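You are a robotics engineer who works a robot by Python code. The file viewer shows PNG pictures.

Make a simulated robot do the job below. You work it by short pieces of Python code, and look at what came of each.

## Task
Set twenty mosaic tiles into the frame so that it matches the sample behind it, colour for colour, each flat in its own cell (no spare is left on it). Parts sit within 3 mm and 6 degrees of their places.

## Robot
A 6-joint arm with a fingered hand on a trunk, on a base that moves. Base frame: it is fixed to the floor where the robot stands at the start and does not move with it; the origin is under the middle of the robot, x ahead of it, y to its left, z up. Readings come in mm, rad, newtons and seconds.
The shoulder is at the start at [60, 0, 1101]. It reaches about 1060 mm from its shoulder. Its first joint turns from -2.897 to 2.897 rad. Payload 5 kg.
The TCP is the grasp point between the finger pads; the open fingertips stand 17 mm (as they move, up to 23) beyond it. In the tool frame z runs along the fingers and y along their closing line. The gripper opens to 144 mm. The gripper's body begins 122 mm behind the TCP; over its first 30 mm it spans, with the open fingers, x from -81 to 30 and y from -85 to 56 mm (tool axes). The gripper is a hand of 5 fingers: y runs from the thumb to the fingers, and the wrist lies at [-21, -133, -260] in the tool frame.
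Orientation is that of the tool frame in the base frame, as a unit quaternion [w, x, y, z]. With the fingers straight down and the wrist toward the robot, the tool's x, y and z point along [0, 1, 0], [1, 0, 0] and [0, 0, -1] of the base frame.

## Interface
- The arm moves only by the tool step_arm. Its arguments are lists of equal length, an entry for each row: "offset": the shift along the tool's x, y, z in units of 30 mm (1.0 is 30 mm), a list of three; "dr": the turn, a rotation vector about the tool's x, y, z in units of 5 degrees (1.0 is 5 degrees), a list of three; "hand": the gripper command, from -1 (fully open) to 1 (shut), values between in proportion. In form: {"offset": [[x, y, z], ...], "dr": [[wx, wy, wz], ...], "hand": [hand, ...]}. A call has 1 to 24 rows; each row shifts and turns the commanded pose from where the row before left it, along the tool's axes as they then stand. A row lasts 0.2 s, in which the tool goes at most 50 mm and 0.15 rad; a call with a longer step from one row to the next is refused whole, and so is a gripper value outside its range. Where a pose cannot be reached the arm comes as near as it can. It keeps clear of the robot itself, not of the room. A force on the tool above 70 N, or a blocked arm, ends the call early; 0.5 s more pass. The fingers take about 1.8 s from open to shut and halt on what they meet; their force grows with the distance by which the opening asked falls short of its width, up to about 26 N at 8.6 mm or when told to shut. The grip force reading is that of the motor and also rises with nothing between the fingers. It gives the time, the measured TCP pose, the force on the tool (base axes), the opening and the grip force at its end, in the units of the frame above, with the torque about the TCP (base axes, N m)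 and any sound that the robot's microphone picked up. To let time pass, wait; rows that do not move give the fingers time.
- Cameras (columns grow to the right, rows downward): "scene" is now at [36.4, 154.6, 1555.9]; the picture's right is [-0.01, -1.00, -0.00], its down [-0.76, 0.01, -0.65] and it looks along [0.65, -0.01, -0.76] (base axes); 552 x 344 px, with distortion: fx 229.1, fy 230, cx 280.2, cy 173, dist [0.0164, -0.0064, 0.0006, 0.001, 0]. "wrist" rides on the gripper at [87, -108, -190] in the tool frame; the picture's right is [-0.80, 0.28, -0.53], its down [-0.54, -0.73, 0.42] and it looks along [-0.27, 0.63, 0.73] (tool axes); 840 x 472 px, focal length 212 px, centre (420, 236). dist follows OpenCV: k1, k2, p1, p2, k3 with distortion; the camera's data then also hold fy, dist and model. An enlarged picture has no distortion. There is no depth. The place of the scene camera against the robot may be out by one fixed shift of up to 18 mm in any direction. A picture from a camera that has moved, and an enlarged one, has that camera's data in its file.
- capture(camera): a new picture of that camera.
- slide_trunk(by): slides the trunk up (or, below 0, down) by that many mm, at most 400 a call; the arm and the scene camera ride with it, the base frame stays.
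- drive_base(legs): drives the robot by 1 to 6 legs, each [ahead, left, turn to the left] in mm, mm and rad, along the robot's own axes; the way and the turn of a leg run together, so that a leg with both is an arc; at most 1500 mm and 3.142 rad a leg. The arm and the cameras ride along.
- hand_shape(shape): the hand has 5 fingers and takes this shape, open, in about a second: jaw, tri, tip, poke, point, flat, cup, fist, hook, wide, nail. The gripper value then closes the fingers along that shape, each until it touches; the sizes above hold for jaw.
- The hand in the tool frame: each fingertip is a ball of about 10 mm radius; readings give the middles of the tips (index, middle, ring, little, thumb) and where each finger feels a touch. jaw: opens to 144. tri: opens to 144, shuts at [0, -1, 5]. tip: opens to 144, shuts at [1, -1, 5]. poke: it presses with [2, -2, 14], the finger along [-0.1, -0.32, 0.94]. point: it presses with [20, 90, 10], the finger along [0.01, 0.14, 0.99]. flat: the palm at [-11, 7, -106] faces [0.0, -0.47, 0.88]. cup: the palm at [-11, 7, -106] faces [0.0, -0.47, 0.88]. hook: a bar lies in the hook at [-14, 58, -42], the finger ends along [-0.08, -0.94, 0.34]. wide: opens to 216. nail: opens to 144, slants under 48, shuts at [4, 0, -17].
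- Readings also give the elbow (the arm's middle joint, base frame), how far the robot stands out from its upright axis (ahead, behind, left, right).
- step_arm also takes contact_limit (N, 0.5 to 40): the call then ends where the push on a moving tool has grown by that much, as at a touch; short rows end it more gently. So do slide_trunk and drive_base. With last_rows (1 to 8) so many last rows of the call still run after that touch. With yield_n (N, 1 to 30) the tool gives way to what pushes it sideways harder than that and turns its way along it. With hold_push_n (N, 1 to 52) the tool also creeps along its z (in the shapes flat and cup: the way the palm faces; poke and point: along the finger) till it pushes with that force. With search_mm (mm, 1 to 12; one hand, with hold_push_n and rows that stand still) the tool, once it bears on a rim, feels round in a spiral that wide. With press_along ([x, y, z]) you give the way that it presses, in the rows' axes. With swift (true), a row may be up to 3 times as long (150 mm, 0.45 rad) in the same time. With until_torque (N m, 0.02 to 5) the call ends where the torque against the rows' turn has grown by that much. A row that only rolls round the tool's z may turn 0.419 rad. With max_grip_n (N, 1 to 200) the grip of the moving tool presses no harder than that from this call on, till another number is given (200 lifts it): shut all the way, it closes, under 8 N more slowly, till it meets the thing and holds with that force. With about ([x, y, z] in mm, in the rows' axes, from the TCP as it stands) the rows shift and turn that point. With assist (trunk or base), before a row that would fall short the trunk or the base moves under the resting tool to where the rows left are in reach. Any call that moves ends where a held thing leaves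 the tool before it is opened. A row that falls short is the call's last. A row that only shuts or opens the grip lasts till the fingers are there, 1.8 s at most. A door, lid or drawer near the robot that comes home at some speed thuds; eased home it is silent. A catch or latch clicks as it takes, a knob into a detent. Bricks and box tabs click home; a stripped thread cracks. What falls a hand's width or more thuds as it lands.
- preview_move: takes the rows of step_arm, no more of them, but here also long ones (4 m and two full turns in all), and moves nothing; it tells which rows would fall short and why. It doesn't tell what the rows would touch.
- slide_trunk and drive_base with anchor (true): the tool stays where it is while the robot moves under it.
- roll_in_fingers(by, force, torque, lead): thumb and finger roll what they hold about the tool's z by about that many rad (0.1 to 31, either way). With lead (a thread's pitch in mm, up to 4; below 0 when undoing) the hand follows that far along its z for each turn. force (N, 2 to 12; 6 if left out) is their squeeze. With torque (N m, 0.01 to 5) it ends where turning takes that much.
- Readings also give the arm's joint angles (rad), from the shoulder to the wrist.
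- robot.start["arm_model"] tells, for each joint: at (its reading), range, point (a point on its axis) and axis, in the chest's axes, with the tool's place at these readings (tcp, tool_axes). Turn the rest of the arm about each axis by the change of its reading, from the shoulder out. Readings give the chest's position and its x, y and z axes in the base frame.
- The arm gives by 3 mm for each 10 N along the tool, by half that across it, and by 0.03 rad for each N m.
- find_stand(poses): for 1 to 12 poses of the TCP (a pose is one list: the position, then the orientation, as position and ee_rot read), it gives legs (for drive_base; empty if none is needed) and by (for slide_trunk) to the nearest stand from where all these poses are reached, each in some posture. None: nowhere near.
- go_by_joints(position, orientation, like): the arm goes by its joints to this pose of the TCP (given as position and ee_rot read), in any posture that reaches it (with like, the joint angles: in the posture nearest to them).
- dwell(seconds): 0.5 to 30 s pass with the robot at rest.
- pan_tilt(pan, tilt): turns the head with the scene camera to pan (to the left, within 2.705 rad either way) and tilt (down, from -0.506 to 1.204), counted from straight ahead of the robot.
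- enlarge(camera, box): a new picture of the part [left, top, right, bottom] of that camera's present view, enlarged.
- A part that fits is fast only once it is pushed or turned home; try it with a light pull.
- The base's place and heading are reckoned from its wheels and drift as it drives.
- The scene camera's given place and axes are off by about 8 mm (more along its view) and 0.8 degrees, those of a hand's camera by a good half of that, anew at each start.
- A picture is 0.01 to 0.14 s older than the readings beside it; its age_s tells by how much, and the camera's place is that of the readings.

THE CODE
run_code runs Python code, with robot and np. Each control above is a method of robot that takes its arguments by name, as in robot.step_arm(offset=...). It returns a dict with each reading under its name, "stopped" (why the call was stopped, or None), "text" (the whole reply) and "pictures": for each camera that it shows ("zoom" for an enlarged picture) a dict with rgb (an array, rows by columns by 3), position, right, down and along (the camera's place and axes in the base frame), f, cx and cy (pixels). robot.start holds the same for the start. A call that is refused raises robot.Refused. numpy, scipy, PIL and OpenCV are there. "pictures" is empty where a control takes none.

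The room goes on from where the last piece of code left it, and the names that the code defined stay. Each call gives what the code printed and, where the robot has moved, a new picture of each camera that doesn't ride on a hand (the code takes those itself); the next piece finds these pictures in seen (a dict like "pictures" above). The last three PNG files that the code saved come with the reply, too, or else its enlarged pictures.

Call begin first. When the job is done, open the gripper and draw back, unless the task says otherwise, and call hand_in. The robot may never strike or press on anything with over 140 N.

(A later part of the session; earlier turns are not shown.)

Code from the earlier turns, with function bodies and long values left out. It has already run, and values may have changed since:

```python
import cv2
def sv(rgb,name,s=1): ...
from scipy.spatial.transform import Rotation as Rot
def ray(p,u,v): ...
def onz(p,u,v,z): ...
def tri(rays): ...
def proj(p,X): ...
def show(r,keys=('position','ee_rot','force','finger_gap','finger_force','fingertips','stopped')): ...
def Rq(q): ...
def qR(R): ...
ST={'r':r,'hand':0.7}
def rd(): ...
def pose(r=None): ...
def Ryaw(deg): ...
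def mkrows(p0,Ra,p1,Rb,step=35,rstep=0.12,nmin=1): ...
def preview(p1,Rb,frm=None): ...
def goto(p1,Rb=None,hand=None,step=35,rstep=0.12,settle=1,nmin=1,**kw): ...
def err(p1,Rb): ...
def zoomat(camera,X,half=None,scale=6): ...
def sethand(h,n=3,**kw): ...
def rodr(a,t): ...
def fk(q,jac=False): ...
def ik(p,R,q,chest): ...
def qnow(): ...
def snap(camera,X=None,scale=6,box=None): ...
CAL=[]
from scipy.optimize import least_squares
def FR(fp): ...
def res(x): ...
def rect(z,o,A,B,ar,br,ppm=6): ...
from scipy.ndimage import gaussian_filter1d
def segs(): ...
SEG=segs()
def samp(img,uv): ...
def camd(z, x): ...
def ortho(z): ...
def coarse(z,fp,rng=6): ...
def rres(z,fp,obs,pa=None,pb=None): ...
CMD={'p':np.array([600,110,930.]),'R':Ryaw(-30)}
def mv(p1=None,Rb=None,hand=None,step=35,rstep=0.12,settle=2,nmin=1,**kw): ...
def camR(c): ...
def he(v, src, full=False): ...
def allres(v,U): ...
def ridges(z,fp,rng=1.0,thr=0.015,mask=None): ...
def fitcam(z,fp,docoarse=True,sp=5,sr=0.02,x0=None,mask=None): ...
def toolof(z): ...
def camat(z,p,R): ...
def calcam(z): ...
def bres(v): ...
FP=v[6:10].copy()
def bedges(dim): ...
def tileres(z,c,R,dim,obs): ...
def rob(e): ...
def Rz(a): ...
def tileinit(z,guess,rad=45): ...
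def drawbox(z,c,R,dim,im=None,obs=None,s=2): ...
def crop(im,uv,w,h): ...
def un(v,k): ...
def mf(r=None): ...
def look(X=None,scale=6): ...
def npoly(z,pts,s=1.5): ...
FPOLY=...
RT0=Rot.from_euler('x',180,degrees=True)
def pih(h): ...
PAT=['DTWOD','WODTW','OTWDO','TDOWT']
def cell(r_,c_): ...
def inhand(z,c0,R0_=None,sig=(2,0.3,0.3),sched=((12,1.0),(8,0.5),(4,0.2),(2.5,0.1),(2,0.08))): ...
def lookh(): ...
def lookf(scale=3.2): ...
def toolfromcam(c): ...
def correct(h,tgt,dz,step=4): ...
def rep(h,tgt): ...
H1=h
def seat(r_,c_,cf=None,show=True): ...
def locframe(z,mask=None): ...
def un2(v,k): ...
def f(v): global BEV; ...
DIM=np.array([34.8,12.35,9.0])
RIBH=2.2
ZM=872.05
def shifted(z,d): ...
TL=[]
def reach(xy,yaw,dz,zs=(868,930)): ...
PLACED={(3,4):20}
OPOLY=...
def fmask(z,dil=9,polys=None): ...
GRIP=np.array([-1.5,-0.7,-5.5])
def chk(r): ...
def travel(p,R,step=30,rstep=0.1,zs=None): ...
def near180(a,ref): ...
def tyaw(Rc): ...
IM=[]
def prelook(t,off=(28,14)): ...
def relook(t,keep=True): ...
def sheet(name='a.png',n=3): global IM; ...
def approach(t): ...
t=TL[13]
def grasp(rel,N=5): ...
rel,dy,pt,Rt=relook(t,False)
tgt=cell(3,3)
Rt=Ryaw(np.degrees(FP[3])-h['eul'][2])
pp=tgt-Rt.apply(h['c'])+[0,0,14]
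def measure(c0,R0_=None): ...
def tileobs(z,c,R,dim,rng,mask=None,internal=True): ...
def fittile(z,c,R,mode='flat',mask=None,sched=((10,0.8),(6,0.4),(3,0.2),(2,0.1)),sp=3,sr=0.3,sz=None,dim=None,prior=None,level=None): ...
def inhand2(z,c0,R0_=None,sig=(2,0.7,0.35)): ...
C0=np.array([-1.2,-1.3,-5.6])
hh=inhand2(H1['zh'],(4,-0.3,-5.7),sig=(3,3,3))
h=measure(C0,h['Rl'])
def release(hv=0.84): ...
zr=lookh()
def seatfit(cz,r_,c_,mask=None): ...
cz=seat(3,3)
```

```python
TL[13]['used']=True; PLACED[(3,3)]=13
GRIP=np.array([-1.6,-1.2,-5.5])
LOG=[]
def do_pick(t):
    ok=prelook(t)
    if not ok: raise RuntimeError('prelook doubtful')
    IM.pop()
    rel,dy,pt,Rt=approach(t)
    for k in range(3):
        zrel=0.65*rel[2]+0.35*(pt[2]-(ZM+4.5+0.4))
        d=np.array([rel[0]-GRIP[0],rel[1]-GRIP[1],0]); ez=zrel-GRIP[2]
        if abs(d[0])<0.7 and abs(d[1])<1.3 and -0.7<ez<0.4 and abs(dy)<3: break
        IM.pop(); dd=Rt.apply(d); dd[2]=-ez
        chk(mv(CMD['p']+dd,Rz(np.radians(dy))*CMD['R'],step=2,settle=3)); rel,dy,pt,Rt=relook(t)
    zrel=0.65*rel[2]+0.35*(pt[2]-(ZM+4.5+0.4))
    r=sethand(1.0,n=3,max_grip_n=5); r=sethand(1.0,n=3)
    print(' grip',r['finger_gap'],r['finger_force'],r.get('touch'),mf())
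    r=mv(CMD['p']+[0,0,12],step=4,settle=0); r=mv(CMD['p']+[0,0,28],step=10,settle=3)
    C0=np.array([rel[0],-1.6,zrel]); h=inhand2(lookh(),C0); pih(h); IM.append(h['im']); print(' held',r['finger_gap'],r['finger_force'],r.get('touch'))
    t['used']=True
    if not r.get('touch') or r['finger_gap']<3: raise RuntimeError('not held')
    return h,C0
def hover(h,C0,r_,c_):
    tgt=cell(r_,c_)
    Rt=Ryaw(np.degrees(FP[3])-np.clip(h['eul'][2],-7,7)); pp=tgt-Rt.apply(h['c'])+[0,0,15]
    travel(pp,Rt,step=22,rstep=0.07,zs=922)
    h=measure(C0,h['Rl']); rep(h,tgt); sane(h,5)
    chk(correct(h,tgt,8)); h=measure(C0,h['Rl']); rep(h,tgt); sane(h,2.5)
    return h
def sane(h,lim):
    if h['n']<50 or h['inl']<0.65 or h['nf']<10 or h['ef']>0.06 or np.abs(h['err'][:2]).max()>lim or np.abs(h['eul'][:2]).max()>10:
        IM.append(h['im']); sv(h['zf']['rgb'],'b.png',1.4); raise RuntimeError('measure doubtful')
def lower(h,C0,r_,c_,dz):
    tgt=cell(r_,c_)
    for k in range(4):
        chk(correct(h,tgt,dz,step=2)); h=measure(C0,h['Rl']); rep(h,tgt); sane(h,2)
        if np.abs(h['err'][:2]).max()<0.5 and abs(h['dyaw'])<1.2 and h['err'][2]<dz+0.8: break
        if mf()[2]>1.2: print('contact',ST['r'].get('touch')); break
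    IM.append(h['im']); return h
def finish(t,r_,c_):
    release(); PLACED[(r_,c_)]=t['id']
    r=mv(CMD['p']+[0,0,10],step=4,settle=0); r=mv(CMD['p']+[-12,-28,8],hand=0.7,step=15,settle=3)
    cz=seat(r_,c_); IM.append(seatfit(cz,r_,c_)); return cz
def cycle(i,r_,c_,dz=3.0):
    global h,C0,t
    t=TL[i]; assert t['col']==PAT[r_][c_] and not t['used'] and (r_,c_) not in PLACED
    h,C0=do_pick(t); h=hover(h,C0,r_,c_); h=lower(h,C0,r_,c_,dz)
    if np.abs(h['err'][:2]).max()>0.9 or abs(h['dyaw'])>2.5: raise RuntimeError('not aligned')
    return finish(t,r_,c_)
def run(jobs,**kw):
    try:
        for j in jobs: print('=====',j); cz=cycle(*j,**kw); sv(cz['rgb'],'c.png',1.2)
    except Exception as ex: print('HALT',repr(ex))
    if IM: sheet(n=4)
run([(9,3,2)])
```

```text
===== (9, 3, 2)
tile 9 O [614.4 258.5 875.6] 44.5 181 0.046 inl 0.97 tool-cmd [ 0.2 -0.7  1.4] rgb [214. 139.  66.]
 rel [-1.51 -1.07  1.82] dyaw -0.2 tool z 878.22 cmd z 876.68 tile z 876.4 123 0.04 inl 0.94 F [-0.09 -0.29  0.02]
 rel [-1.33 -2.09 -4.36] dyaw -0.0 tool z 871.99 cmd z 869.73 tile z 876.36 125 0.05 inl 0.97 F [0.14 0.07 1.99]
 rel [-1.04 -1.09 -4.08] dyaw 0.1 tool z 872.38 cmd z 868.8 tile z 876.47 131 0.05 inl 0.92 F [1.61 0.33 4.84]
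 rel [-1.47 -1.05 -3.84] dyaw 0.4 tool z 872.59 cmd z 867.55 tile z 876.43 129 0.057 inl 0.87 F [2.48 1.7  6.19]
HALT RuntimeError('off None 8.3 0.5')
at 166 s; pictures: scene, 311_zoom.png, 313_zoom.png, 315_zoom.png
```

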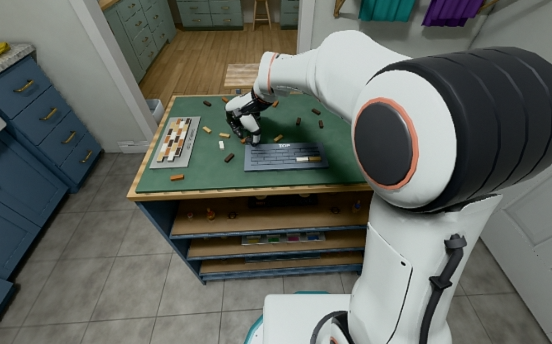

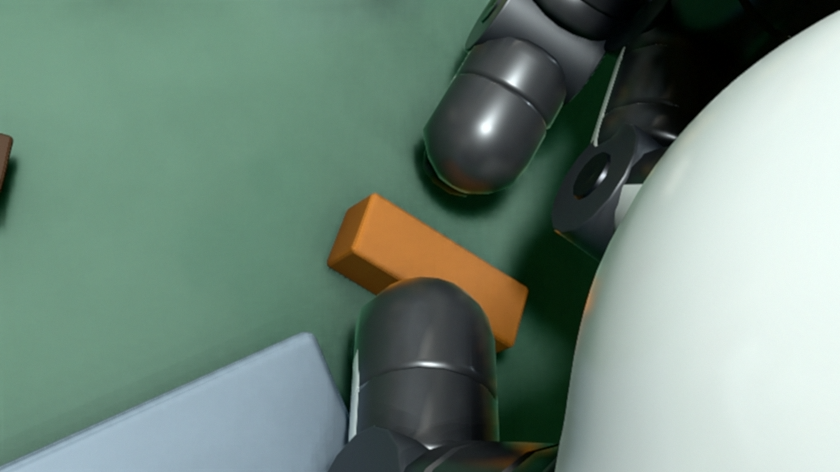

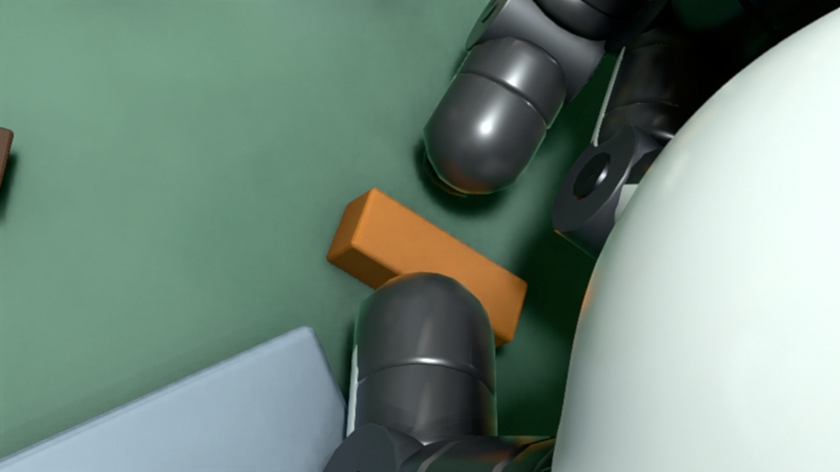

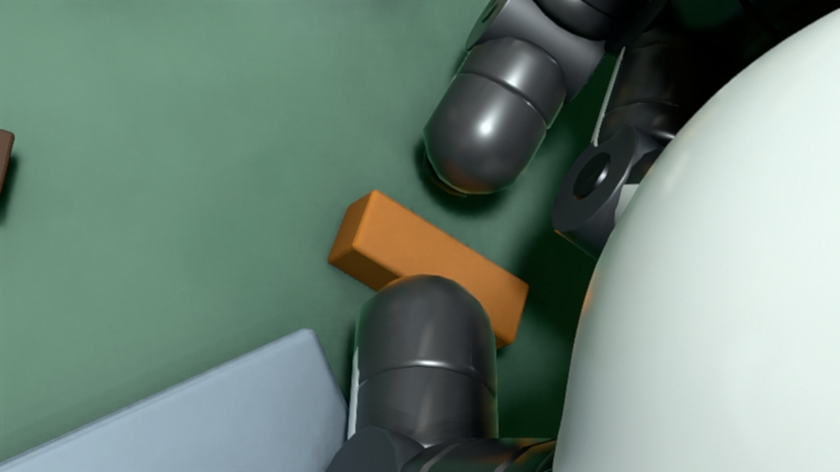

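```python
print(mf(),ST['r'].get('touch'),CMD['p'])
r=mv([*CMD['p'][:2],880],step=4,settle=3); print(mf())
r=sethand(0.87); print(r['finger_gap'])
NPOLY=[(a+b)/2 if a.shape==b.shape else a for a,b in zip(FPOLY,FPOLY)]
def relook(t,keep=True):
    z=lookh(); c=calcam(z); pt,Rt=toolof(z)
    m=fmask(z,polys=OPOLY) if ST['hand']<0.75 else np.maximum(fmask(z,polys=OPOLY),fmask(z,dil=3))
    cc,Rc,obs,e=fittile(c,np.r_[t['xy'],ZM+4.5],Rz(np.radians(t['yaw']+90)),sched=((12,1),(8,0.5),(4,0.2),(2.5,0.1)),sz=0.5,mask=m)
    rel=Rt.inv().apply(cc-pt); dy=near180(tyaw(Rc)-tyaw(Rt),0)
    print(' rel',rel.round(2),'dyaw',round(dy,1),'tool z',pt[2].round(2),'cmd z',CMD['p'][2].round(2),'tile z',cc[2].round(2),len(obs),np.median(np.abs(e)).round(3),'inl',np.mean(np.abs(e)<0.2).round(2),'F',mf())
    if keep: IM.append(crop(drawbox(c,cc,Rc,DIM,obs=obs),proj(c,cc)[0]*2,520,400))
    return rel,dy,pt,Rt
r=mv([*CMD['p'][:2],876.5],step=2,settle=3)
rel,dy,pt,Rt=relook(t)
d=Rt.apply([rel[0]-GRIP[0],rel[1]-GRIP[1],0]); d[2]=-(rel[2]-GRIP[2])+1.0
r=mv(CMD['p']+d,step=2,settle=3); rel,dy,pt,Rt=relook(t); print(r.get('touch'))
sheet()
```

```text
[3.74 2.01 8.08] [None, None, None, None, [4.8, -35.4, -11.3]] [612.86819116 261.54302552 866.07035997]
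[-0.09 -0.37  0.03]
10.3
 rel [-1.68 -0.42  2.37] dyaw 0.2 tool z 878.82 cmd z 876.5 tile z 876.45 82 0.061 inl 0.84 F [ 0.01 -0.19  0.01]
 rel [-1.58 -0.93 -1.77] dyaw -0.3 tool z 874.9 cmd z 869.63 tile z 876.67 94 0.079 inl 0.88 F [-0.48 -1.07  4.94]
[None, None, None, None, [-1.7, -6.7, -6.6]]
at 172 s; pictures: scene, a.png
```

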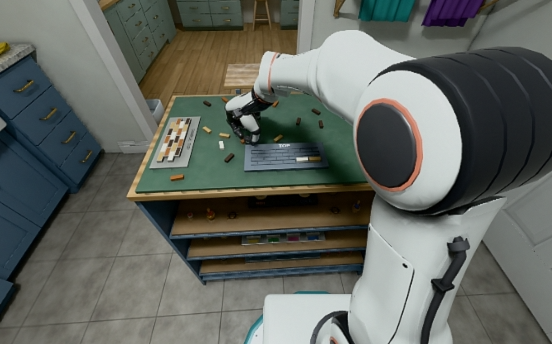

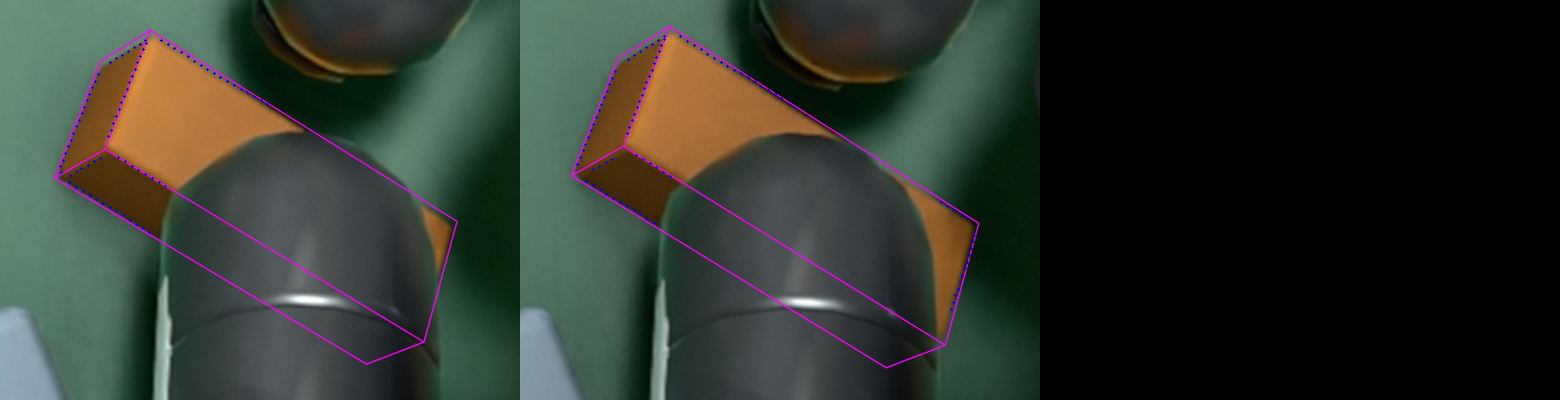

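```python
r=mv(CMD['p']+[0,0,7],step=3,settle=2)
r=mv(CMD['p']+Rt.apply([0,-2.0,0]),step=3,settle=3); rel,dy,pt,Rt=relook(t)
r=mv(CMD['p']+[0,0,-5],step=1.5,settle=3); rel,dy,pt,Rt=relook(t,False); print(r.get('touch'))
if mf()[2]<1:
    r=mv(CMD['p']+[0,0,-(rel[2]+5.2)],step=1,settle=3); rel,dy,pt,Rt=relook(t); print(r.get('touch'))
sheet()
```

```text
rel [-2.18 -0.26  1.31] dyaw -0.0 tool z 877.82 cmd z 876.63 tile z 876.51 81 0.066 inl 0.89 F [-0.27 -0.33  0.01]
 rel [-2.64  0.99 -2.06] dyaw 0.0 tool z 874.68 cmd z 871.63 tile z 876.74 99 0.112 inl 0.86 F [-0.12  0.03  0.05]
None
 rel [-1.74 -0.02 -5.19] dyaw -0.3 tool z 871.35 cmd z 868.49 tile z 876.54 100 0.058 inl 0.92 F [0.02 0.02 2.8 ]
[None, None, None, None, [4.3, -33.0, -12.0]]
at 177 s; pictures: scene, a.png
```

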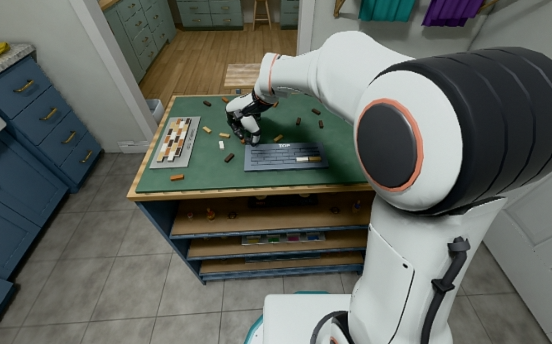

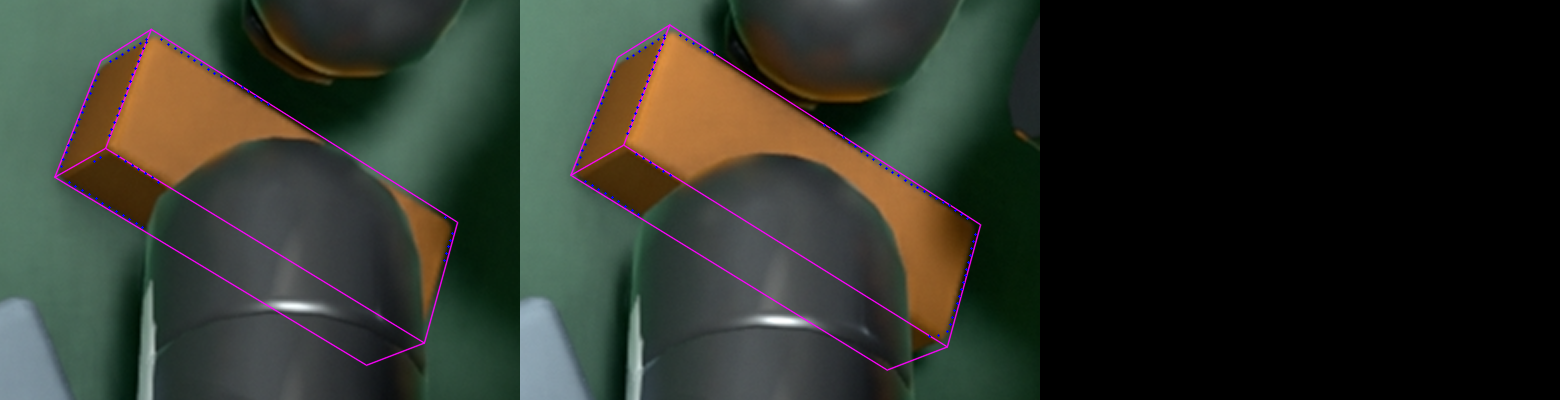

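```python
def close_lift(t,rel,zrel):
    r=sethand(1.0,n=3,max_grip_n=5); r=sethand(1.0,n=3)
    print(' grip',r['finger_gap'],r['finger_force'],r.get('touch'),mf())
    r=mv(CMD['p']+[0,0,12],step=4,settle=0); r=mv(CMD['p']+[0,0,28],step=10,settle=3)
    C0=np.array([rel[0],-1.3,zrel]); h=inhand2(lookh(),C0); pih(h); IM.append(h['im']); print(' held',r['finger_gap'],r['finger_force'],r.get('touch'))
    t['used']=True
    if not r.get('touch') or r['finger_gap']<3: raise RuntimeError('not held')
    return h,C0
def do_pick(t):
    ok=prelook(t)
    if not ok: raise RuntimeError('prelook doubtful')
    IM.pop()
    rel,dy,pt,Rt=approach(t)
    for k in range(4):
        if mf()[2]>1.2: print(ST['r'].get('touch')); mv(CMD['p']+[0,0,4],settle=2); raise RuntimeError('contact at pick')
        zrel=0.65*rel[2]+0.35*(pt[2]-(ZM+4.5))
        d=np.array([rel[0]-GRIP[0],rel[1]-GRIP[1],0]); ez=zrel-GRIP[2]
        if k==3 or(abs(d[0])<0.7 and abs(d[1])<1.3 and -0.6<ez<0.45 and abs(dy)<3): break
        IM.pop(); dd=Rt.apply(d); dd[2]=-ez
        chk(mv(CMD['p']+dd,Rz(np.radians(dy))*CMD['R'],step=2,settle=3)); rel,dy,pt,Rt=relook(t)
    return close_lift(t,rel,zrel)
GRIP=np.array([-1.6,-0.6,-5.3])
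try:
    h,C0=close_lift(t,rel,rel[2]); h=hover(h,C0,3,2); h=lower(h,C0,3,2,3.0)
    if np.abs(h['err'][:2]).max()<0.9 and abs(h['dyaw'])<2.5: cz=finish(t,3,2); sv(cz['rgb'],'c.png',1.2)
except Exception as ex: print('HALT',repr(ex))
sheet()
```

```text
grip 6.2 5.2 [[-0.6, 6.0, -8.4], None, None, None, [-1.4, -7.7, -7.7]] [0.11 0.44 2.67]
in hand [-2.18  0.2  -5.38] rpy [-1.4  5.   2.6] 106 0.051 0.78
 held 5.5 5.0 [[-1.1, 6.0, -8.4], None, None, None, [-2.5, -6.1, -7.2]]
in hand [-1.85 -0.83 -5.37] rpy [-2.8  8.3  3.9] 96 0.056 0.89
 frame fit 24 0.016 [0.83 1.43 1.05] tool-cmd [-0.25 -0.64  3.5 ] [-0.38  0.25  0.27]
 err a,b,z [ 0.22 -1.27 18.5 ] yaw 1.57 F [ 0.03 -0.01 -0.37]
in hand [-2.09 -0.73 -5.19] rpy [-3.9  6.9  4.4] 100 0.167 0.67
 frame fit 26 0.018 [0.65 1.04 0.31] tool-cmd [-0.25  0.11  2.66] [-0.4   0.45  0.31]
 err a,b,z [-0.5   0.14  6.99] yaw 0.62 F [-0.02  0.34 -0.29]
in hand [-1.98 -0.95 -5.19] rpy [-2.5  2.1  6.2] 92 0.111 0.77
 frame fit 27 0.02 [0.8  0.33 0.81] tool-cmd [-0.16 -0.68  3.79] [-0.36  0.47  0.47]
 err a,b,z [ 0.67 -0.16  4.14] yaw 1.94 F [-0.99 -0.23  1.36]
contact [[-2.6, 6.0, -6.2], None, None, None, [-2.2, -6.3, -7.4]]
 open 11.8 [-0.18 -0.21  0.09] None
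 seat (3, 2) [-0.09  0.55 -0.2 ] rpy [-0.2 -0.  -0.1] 189 0.039
at 193 s; pictures: scene, c.png, a.png
```

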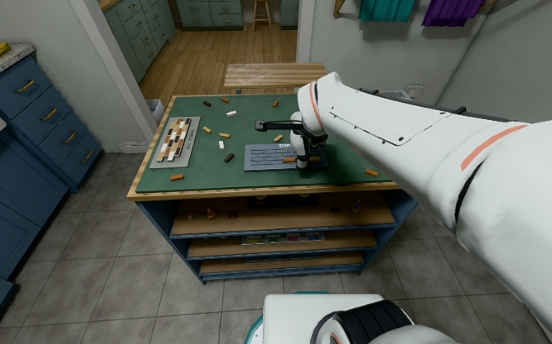

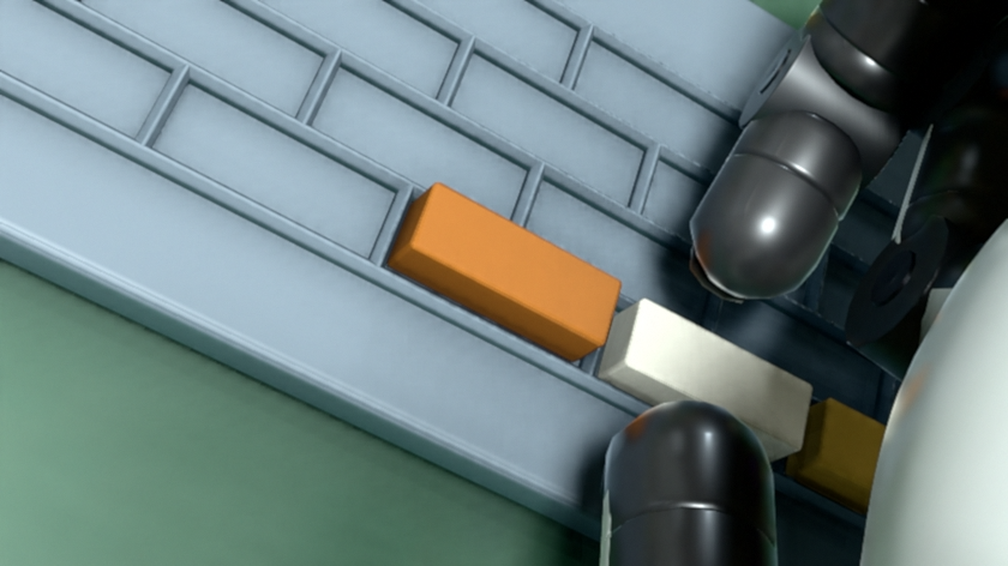

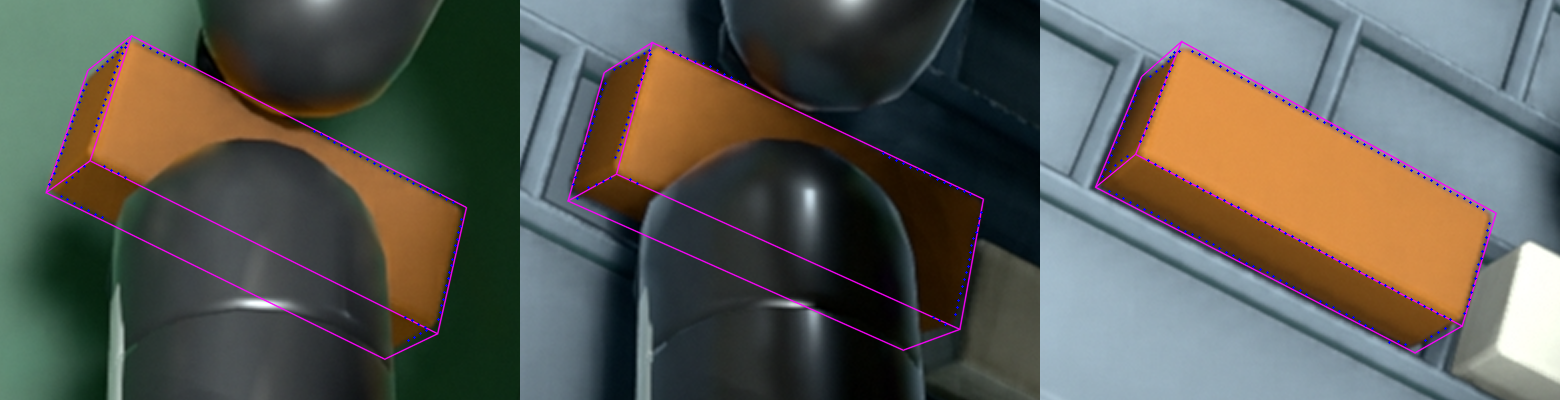

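```python
GRIP=np.array([-3.2,-0.6,-5.3])
t=TL[5]
try:
    h,C0=do_pick(t)
    for k in range(2):
        ST['r']=robot.dwell(seconds=1.5); h=inhand2(lookh(),C0,h['Rl']); pih(h); print(ST['r'].get('touch'))
    h=hover(h,C0,3,1); IM.append(h['im'])
except Exception as ex: print('HALT',repr(ex))
sheet()
```

```text
tile 5 D [531.8 301.7 875.9] 59.9 175 0.05 inl 0.95 tool-cmd [ 0.1 -2.1  4.3] rgb [98. 79. 63.]
 rel [-3.47 -2.01  0.02] dyaw -0.3 tool z 876.41 cmd z 873.9 tile z 876.38 116 0.045 inl 0.93 F [-0.24  0.15 -0.07]
 rel [-3.72 -0.39 -4.77] dyaw -0.2 tool z 871.61 cmd z 868.96 tile z 876.37 128 0.041 inl 0.94 F [ 0.15  0.03 -0.19]
 rel [-2.92 -0.88 -5.07] dyaw -0.3 tool z 871.06 cmd z 868.49 tile z 876.12 128 0.046 inl 0.94 F [0.21 0.14 0.07]
 grip 6.1 4.8 [[-0.2, 6.2, -7.3], None, None, None, [-3.2, -5.4, -7.1]] [ 0.42 -0.24  0.28]
in hand [-2.58 -0.53 -5.25] rpy [-1.8  0.2  4.8] 97 0.046 0.69
 held 6.1 4.8 [[-1.0, 5.7, -8.3], None, None, None, [-2.4, -6.1, -7.8]]
in hand [-2.58 -0.53 -5.24] rpy [-1.6  0.3  4.7] 99 0.044 0.67
[[-0.8, 6.2, -7.9], None, None, None, [-2.2, -6.5, -7.9]]
in hand [-2.58 -0.53 -5.24] rpy [-1.7  0.3  4.8] 98 0.05 0.67
[[-1.0, 5.8, -8.4], None, None, None, [-2.1, -6.3, -7.7]]
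in hand [-2.37 -0.69 -5.22] rpy [-1.   1.9  3.8] 92 0.03 0.87
 frame fit 18 0.015 [-0.05  0.85  0.24] tool-cmd [-0.65 -0.59  3.05] [-0.13  0.14  0.1 ]
 err a,b,z [ 0.32 -0.8  18.04] yaw -0.91 F [ 0.18  0.17 -0.29]
in hand [-1.94 -0.81 -5.17] rpy [-1.4  8.1 -3. ] 84 0.083 0.74
 frame fit 14 0.019 [0.62 0.53 0.46] tool-cmd [ 0.47 -1.02  2.96] [-0.19  0.21  0.08]
 err a,b,z [0.05 1.   7.86] yaw -6.77 F [0.08 0.18 0.06]
at 218 s; pictures: scene, a.png
```

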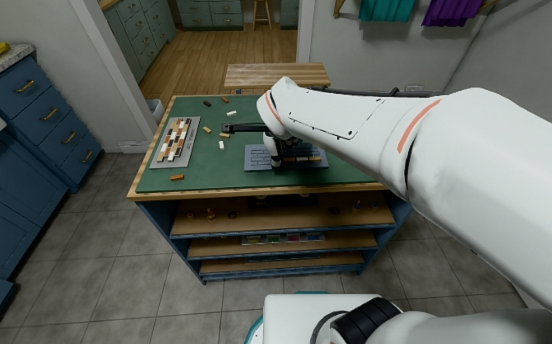

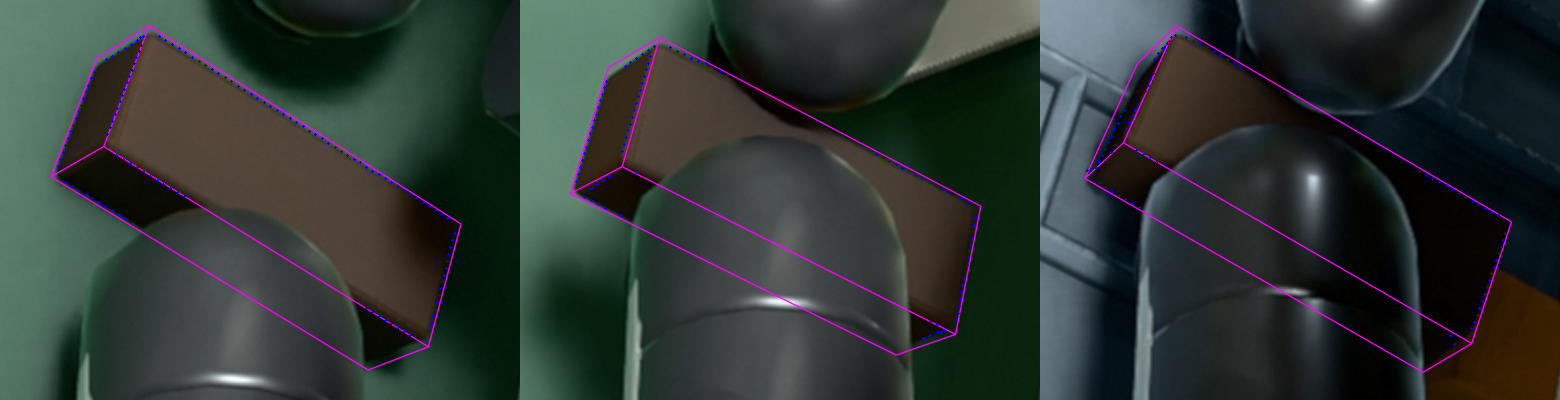

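```python
print(ST['r'].get('touch'))
c=h['cf']; o,A,B=FR(FP)
sv(h['zf']['rgb'],'a.png',1.5)
im=rect(c,o-[0,0,RIBH],A,B,(-140,140),(-70,75),5); sv(im,'b.png')
# plate edges from an early full view
z=CAL[4]; c4,obs,e,x=locframe(z); print(len(obs),np.median(np.abs(e)))
im=rect(c4,o-[0,0,RIBH],A,B,(-140,140),(-70,75),5); sv(im,'c.png')
```

```text
[[-0.6, 6.7, -6.6], None, None, None, [-1.5, -5.7, -6.7]]
79 0.014441778657356963
at 218 s; pictures: a.png, b.png, c.png
```

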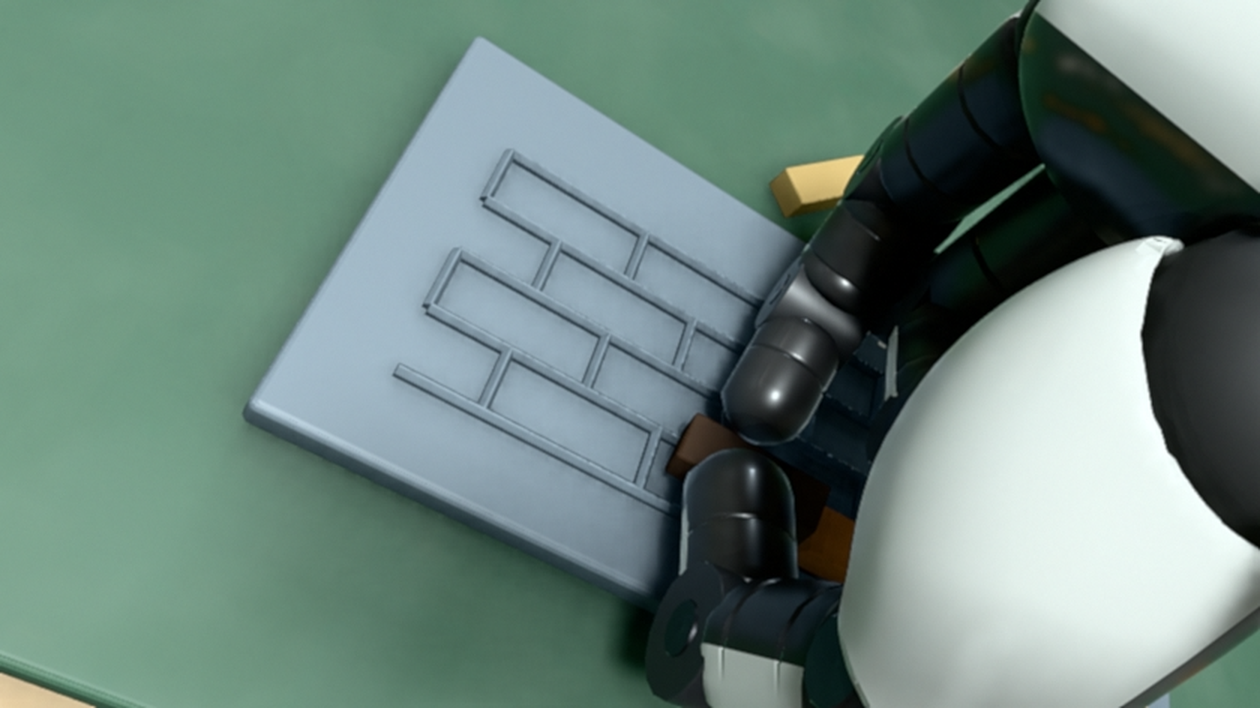

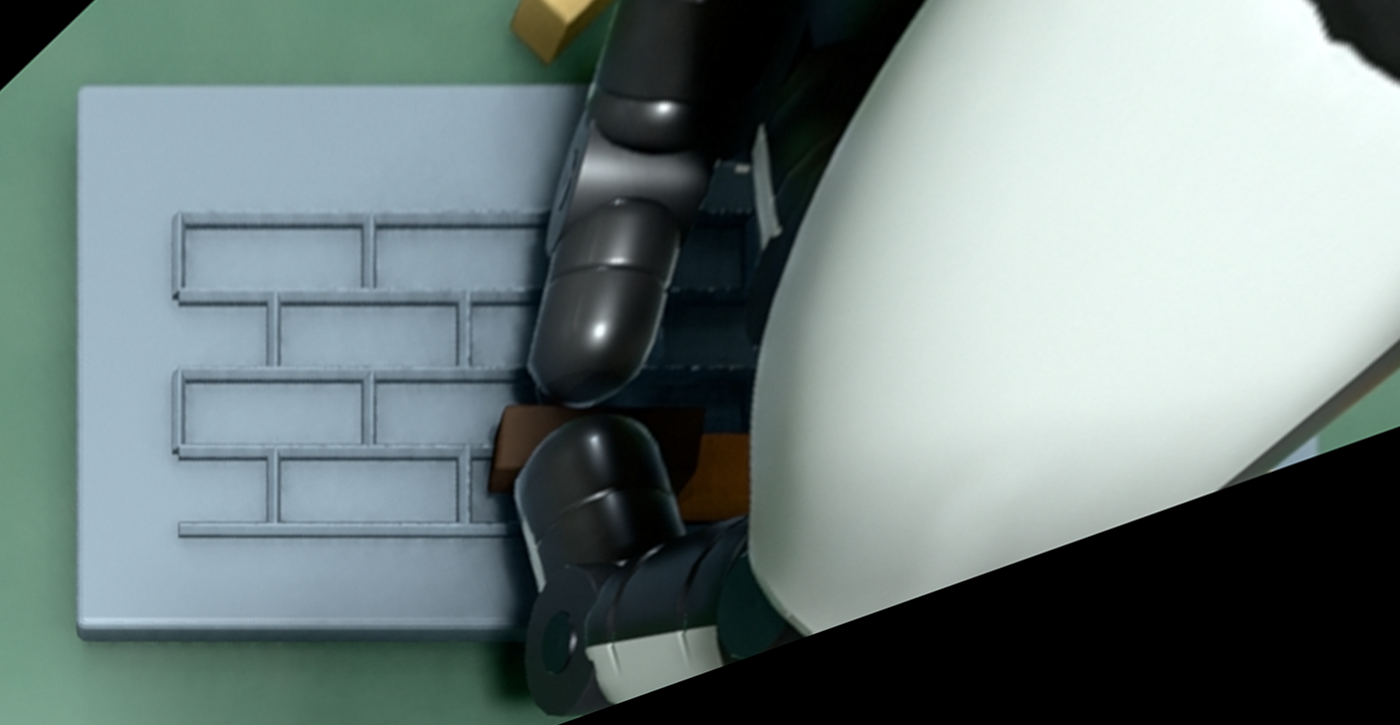

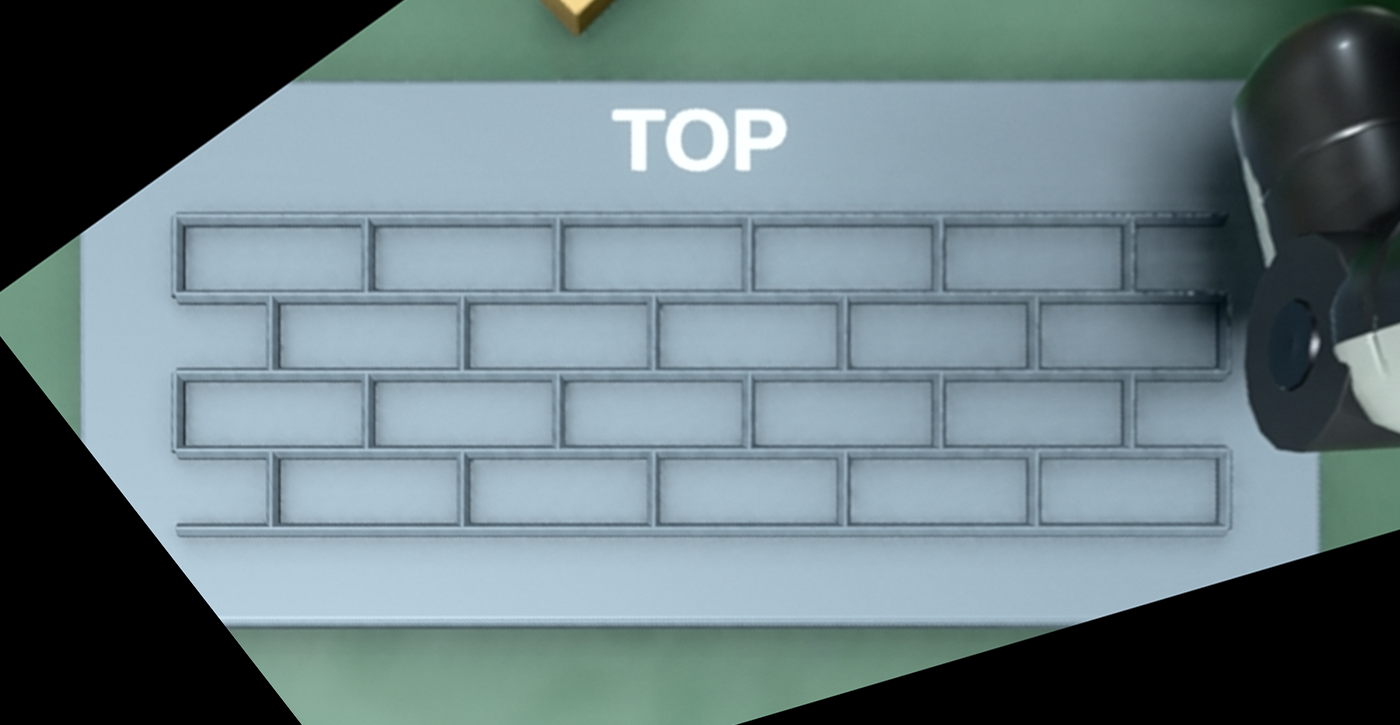

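```python
PL=np.array([59.0,51.0,124.5,124.5,1.5,12.0])  # far, near, left, right, bevel, thickness
def pedge(k,pl):
    o,A,B=FR(FP); return [(B,A,pl[0],(-115,115)),(-B,A,pl[1],(-115,115)),(-A,B,pl[2],(-44,52)),(A,B,pl[3],(-44,52))][k]
def pcyl(z,k,pl):
    o=FR(FP)[0]; n,d,S_,rg=pedge(k,pl); sc=(z['position']-o)@n; zc=z['position'][2]-o[2]
    ax=np.array([S_-pl[4],-RIBH-pl[4] if sc<S_ else -RIBH-pl[5]+pl[4]]); return n,d,rg,np.array([sc,zc]),ax
def plateobs(z,rng=4.0,pl=None):
    pl=PL if pl is None else pl; o=FR(FP)[0]; rgb=z['rgb'].astype(np.float32)
    ch=(rgb[...,2]-rgb[...,1])/(rgb[...,2]+rgb[...,1]+20); gr=(rgb[...,1]-rgb[...,0])/(rgb[...,1]+rgb[...,0]+20); bl=(rgb[...,2]-rgb[...,0])/(rgb[...,2]+rgb[...,0]+20); out=[]
    t=np.arange(-rng-3,rng+3.01,0.1)
    for k in range(4):
        n,d,rg,cam,ax=pcyl(z,k,pl); v=ax-cam; v/=np.linalg.norm(v); P2=ax+pl[4]*np.array([-v[1],v[0]])
        for s0 in np.arange(rg[0]+4,rg[1],8):
            C=o+d*s0+n*P2[0]+[0,0,P2[1]]; X=C+np.linspace(-3,3,9)[:,None,None]*d+t[None,:,None]*n
            uv=proj(z,X.reshape(-1,3)).reshape(9,len(t),2); pr=samp(ch,uv)
            if np.isnan(pr).any(): continue
            pr=pr.mean(0); g=-gaussian_filter1d(pr,3,order=1); m=np.where(np.abs(t)<=rng)[0]; kk=m[g[m].argmax()]
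            if kk in(m[0],m[-1]): continue
            ins,ou=pr[kk-25:kk-12].mean(),pr[kk+12:kk+25].mean()
            if ins<0.005 or ou>-0.04 or samp(gr,uv)[:,kk+12:kk+25].mean()<0.08 or samp(bl,uv)[:,kk-25:kk-12].mean()<0.05 or samp(rgb[...,1],uv)[:,kk+12:kk+25].mean()<45: continue
            tt=t[kk]+0.1*0.5*(g[kk-1]-g[kk+1])/(g[kk-1]-2*g[kk]+g[kk+1]-1e-12)
            out.append((k,*proj(z,C+tt*n)[0]))
    return np.array(out).reshape(-1,3)
def pres(z,obs,pl=None):
    pl=PL if pl is None else pl; e=np.zeros(len(obs))
    D=z['along']+np.outer((obs[:,1]-z['cx'])/z['f'],z['right'])+np.outer((obs[:,2]-z['cy'])/z['f'],z['down'])
    for k in range(4):
        m=obs[:,0]==k
        if not m.any(): continue
        n,d,rg,cam,ax=pcyl(z,k,pl); v=np.stack([D[m]@n,D[m][:,2]],1); v/=np.linalg.norm(v,axis=1)[:,None]
        nn=np.stack([-v[:,1],v[:,0]],1); e[m]=(nn@(cam-ax))-pl[4]
    return e
PV=[]
for z in [CAL[i] for i in(0,1,3,4,5,9,10,12)]+[H1['zf'],h['zf']]:
    c,obs,e,x=locframe(z); po=plateobs(c); PV.append((c,po)); print(len(obs),np.bincount(po[:,0].astype(int),minlength=4))
s=least_squares(lambda pl:np.concatenate([rob(pres(c,po,pl)/0.1) for c,po in PV]+[[(pl[5]-12)/2,(pl[4]-1.5)/2]]),PL); PL=s.x; print(PL.round(2))
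for c,po in PV:
    e=pres(c,po); print([ (np.median(e[po[:,0]==k]).round(2),e[po[:,0]==k].std().round(2)) if (po[:,0]==k).any() else None for k in range(4)])
```

```text
57 [17  4  0  0]
50 [ 8 18  0  1]
66 [20 11  0  0]
79 [22 17  3  2]
40 [13 16  0  0]
60 [19 13  0  0]
50 [22 11  0  1]
66 [19 11  0  0]
30 [14  2  0  2]
14 [11 11 12  0]
[ 60.64  49.81 124.97 125.71   3.81  12.05]
[(np.float64(-0.04), np.float64(0.05)), (np.float64(0.02), np.float64(0.01)), None, None]
[(np.float64(-0.0), np.float64(0.07)), (np.float64(0.03), np.float64(0.02)), None, (np.float64(-0.0), np.float64(0.0))]
[(np.float64(0.05), np.float64(0.1)), (np.float64(-0.19), np.float64(0.12)), None, None]
[(np.float64(-0.0), np.float64(0.06)), (np.float64(-0.01), np.float64(0.02)), (np.float64(0.29), np.float64(0.01)), (np.float64(-0.06), np.float64(0.01))]
[(np.float64(-0.01), np.float64(0.09)), (np.float64(-0.05), np.float64(0.02)), None, None]
[(np.float64(0.1), np.float64(0.08)), (np.float64(-0.99), np.float64(0.49)), None, None]
[(np.float64(-0.12), np.float64(0.1)), (np.float64(0.22), np.float64(1.01)), None, (np.float64(-0.01), np.float64(0.0))]
[(np.float64(0.04), np.float64(0.08)), (np.float64(0.0), np.float64(0.02)), None, None]
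[(np.float64(-0.27), np.float64(0.02)), (np.float64(0.03), np.float64(0.02)), None, (np.float64(0.11), np.float64(0.01))]
[(np.float64(-0.14), np.float64(0.06)), (np.float64(0.08), np.float64(0.45)), (np.float64(-0.01), np.float64(0.01)), None]
at 218 s; pictures: none, as the robot has not moved
```

```python
def segmask():
    m=np.ones(len(SEG),bool)
    for (r_,c_) in PLACED:
        a0=c_-2.25+0.5*(r_%2); b0=1.5-r_
        m&=~((np.abs(SEG[:,0]-a0)<0.52)&(np.abs(SEG[:,1]-b0)<0.52))
    return m
def locframe(z,mask=None):
    c=ortho(calcam(z)); x=np.zeros(6); mask=segmask() if mask is None else mask
    for it,(prng,rng,fs) in enumerate(((4,None,0.5),(2,1.6,0.3),(1.5,1.0,0.12),(1.5,0.6,0.06),(1.5,0.5,0.05))):
        cc=camd(c,x); po=plateobs(cc,prng) if it<3 else po
        obs=ridges(cc,FP,rng,mask=mask).reshape(-1,4) if rng else np.zeros((0,4))
        k=po[:,0].astype(int); w=1.3/np.sqrt(np.bincount(k,minlength=4)[k]+1)
        def f(x):
            cc=camd(c,x); d=x[:3]+np.cross(x[3:],[100,-85,-195])   # error of the tool point
            return np.r_[rob(rres(cc,FP,obs)/fs)*0.7 if len(obs) else [],rob(pres(cc,po)/max(fs,0.2))*w if len(po) else [],d/0.8,x[3:]/0.0025]
        x=least_squares(f,x,x_scale=[1,1,1,.004,.004,.004]).x
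    c=camd(c,x); e=rres(c,FP,obs) if len(obs) else np.array([9.]); c['npl']=np.bincount(k,minlength=4); c['epl']=np.median(np.abs(pres(c,po))) if len(po) else 9
    return c,obs,e,x
def lookf(scale=3.2):
    p=CMD['p']; o,A,B=FR(FP); a=(p-o)@A; X=o+A*np.clip(a-45,-85,40)+B*8
    return snap('wrist',X,scale=scale)
def measure(c0,R0_=None):
    zh=lookh(); h=inhand2(zh,c0,R0_); zf=lookf(); c,obs,e,x=locframe(zf); pt,Rt=toolfromcam(c)
    h['pt'],h['Rt']=pt,Rt; h['pos']=pt+Rt.apply(h['c']); h['Rw']=Rt*h['R']; h['yaw']=tyaw(h['Rw'])
    up=h['Rw'].apply([0,0,1]); o,A,B=FR(FP); h['tilt']=np.degrees([up@A,up@B]); h['pos']=h['pos']-2.5*(up-[0,0,1])
    h['zf']=zf;h['cf']=c;h['zh']=zh; h['nf']=len(obs)+(c['npl']>2).sum()*2; h['ef']=np.median(np.abs(e))
    print('hand',h['c'].round(2),'rpy',h['eul'].round(1),h['n'],round(h['e'],2),round(h['inl'],2),'| frame',len(obs),c['npl'],np.median(np.abs(e)).round(3),round(c['epl'],2),(pt-toolof(zf)[0]).round(1))
    return h
def rep(h,tgt):
    o,A,B=FR(FP); d=h['pos']-tgt; h['err']=np.array([d@A,d@B,d[2]]); h['dyaw']=h['yaw']-np.degrees(FP[3]); print('   err a,b,z',h['err'].round(2),'yaw',round(h['dyaw'],1),'tilt',h['tilt'].round(1),'F',mf())
def correct(h,tgt,dz,step=4,level=True):
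    o,A,B=FR(FP); dy=h['yaw']-np.degrees(FP[3]); dR=Rz(-np.radians(dy))
    if level and abs(h['tilt'][0])>3.5:
        now=np.degrees((-CMD['R'].apply([0,0,1]))@A); new=np.clip(now-0.7*h['tilt'][0],-7,7)
        dR=Rot.from_rotvec(np.radians(new-now)*np.cross([0,0,1],A))*dR
    Rn=dR*CMD['R']
    d=tgt+[0,0,dz]-h['pos']-(Rn.apply(h['c'])-CMD['R'].apply(h['c']))
    return mv(CMD['p']+d,Rn,step=step,rstep=0.04,settle=3)
def sane(h,lim):
    if h['n']<45 or h['inl']<0.6 or h['nf']<8 or h['ef']>0.07 or np.abs(h['err'][:2]).max()>lim or np.abs(h['eul'][:2]).max()>12:
        IM.append(h['im']); sv(h['zf']['rgb'],'b.png',1.4); raise RuntimeError('measure doubtful')
tgt=cell(3,1)
try:
    h=measure(C0,h['Rl']); rep(h,tgt)
    chk(correct(h,tgt,7)); h=measure(C0,h['Rl']); rep(h,tgt); IM.append(h['im'])
    h=lower(h,C0,3,1,3.2)
    if np.abs(h['err'][:2]).max()<0.9 and abs(h['dyaw'])<2.5: cz=finish(t,3,1); sv(cz['rgb'],'c.png',1.2)
except Exception as ex: print('HALT',repr(ex))
sheet()
```

```text
hand [-2.23 -0.77 -5.18] rpy [-0.9  4.6 -0.8] 70 0.09 0.8 | frame 14 [11 10 12  0] 0.022 0.05 [ 0.4 -0.1  0.5]
   err a,b,z [0.58 1.03 7.79] yaw -4.5 tilt [-4.7 -0.4] F [0.08 0.18 0.06]
hand [-2.79 -0.58 -5.22] rpy [-0.9  4.9  4.3] 82 0.09 0.83 | frame 16 [11  1 12  0] 0.035 0.08 [ 0.   0.3 -0.3]
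   err a,b,z [-0.08  0.18  7.02] yaw 4.8 tilt [-1.3 -1.1] F [ 0.08  0.17 -0.44]
hand [-3.18 -0.87 -5.2 ] rpy [-5.3  5.1  7. ] 86 0.05 0.8 | frame 13 [12 10 12  0] 0.024 0.04 [-0.4  0.3  0.1]
   err a,b,z [0.68 0.25 2.91] yaw 2.9 tilt [-1.4 -5.8] F [-0.52  0.12  0.02]
hand [-2.6  -0.81 -5.29] rpy [2.3 5.5 6.5] 101 0.16 0.77 | frame 14 [12  3 12  0] 0.027 0.05 [ 0.6  0.6 -0.2]
   err a,b,z [-1.29 -0.52  3.38] yaw -0.2 tilt [-2.1  2. ] F [-0.37 -0.22 -0.03]
hand [-2.73 -1.   -5.21] rpy [0.2 2.5 7.4] 81 0.04 0.9 | frame 14 [12  2 12  0] 0.023 0.06 [1.  0.3 0.8]
   err a,b,z [-0.21 -0.32  2.7 ] yaw 0.8 tilt [ 0.9 -0.2] F [-1.07  0.87  0.96]
 open 11.7 [-0.11  0.32  0.35] None
 seat (3, 1) [ 0.31 -0.09 -0.16] rpy [ 3.8 -0.  -0.1] 187 0.061
at 227 s; pictures: scene, c.png, a.png
```

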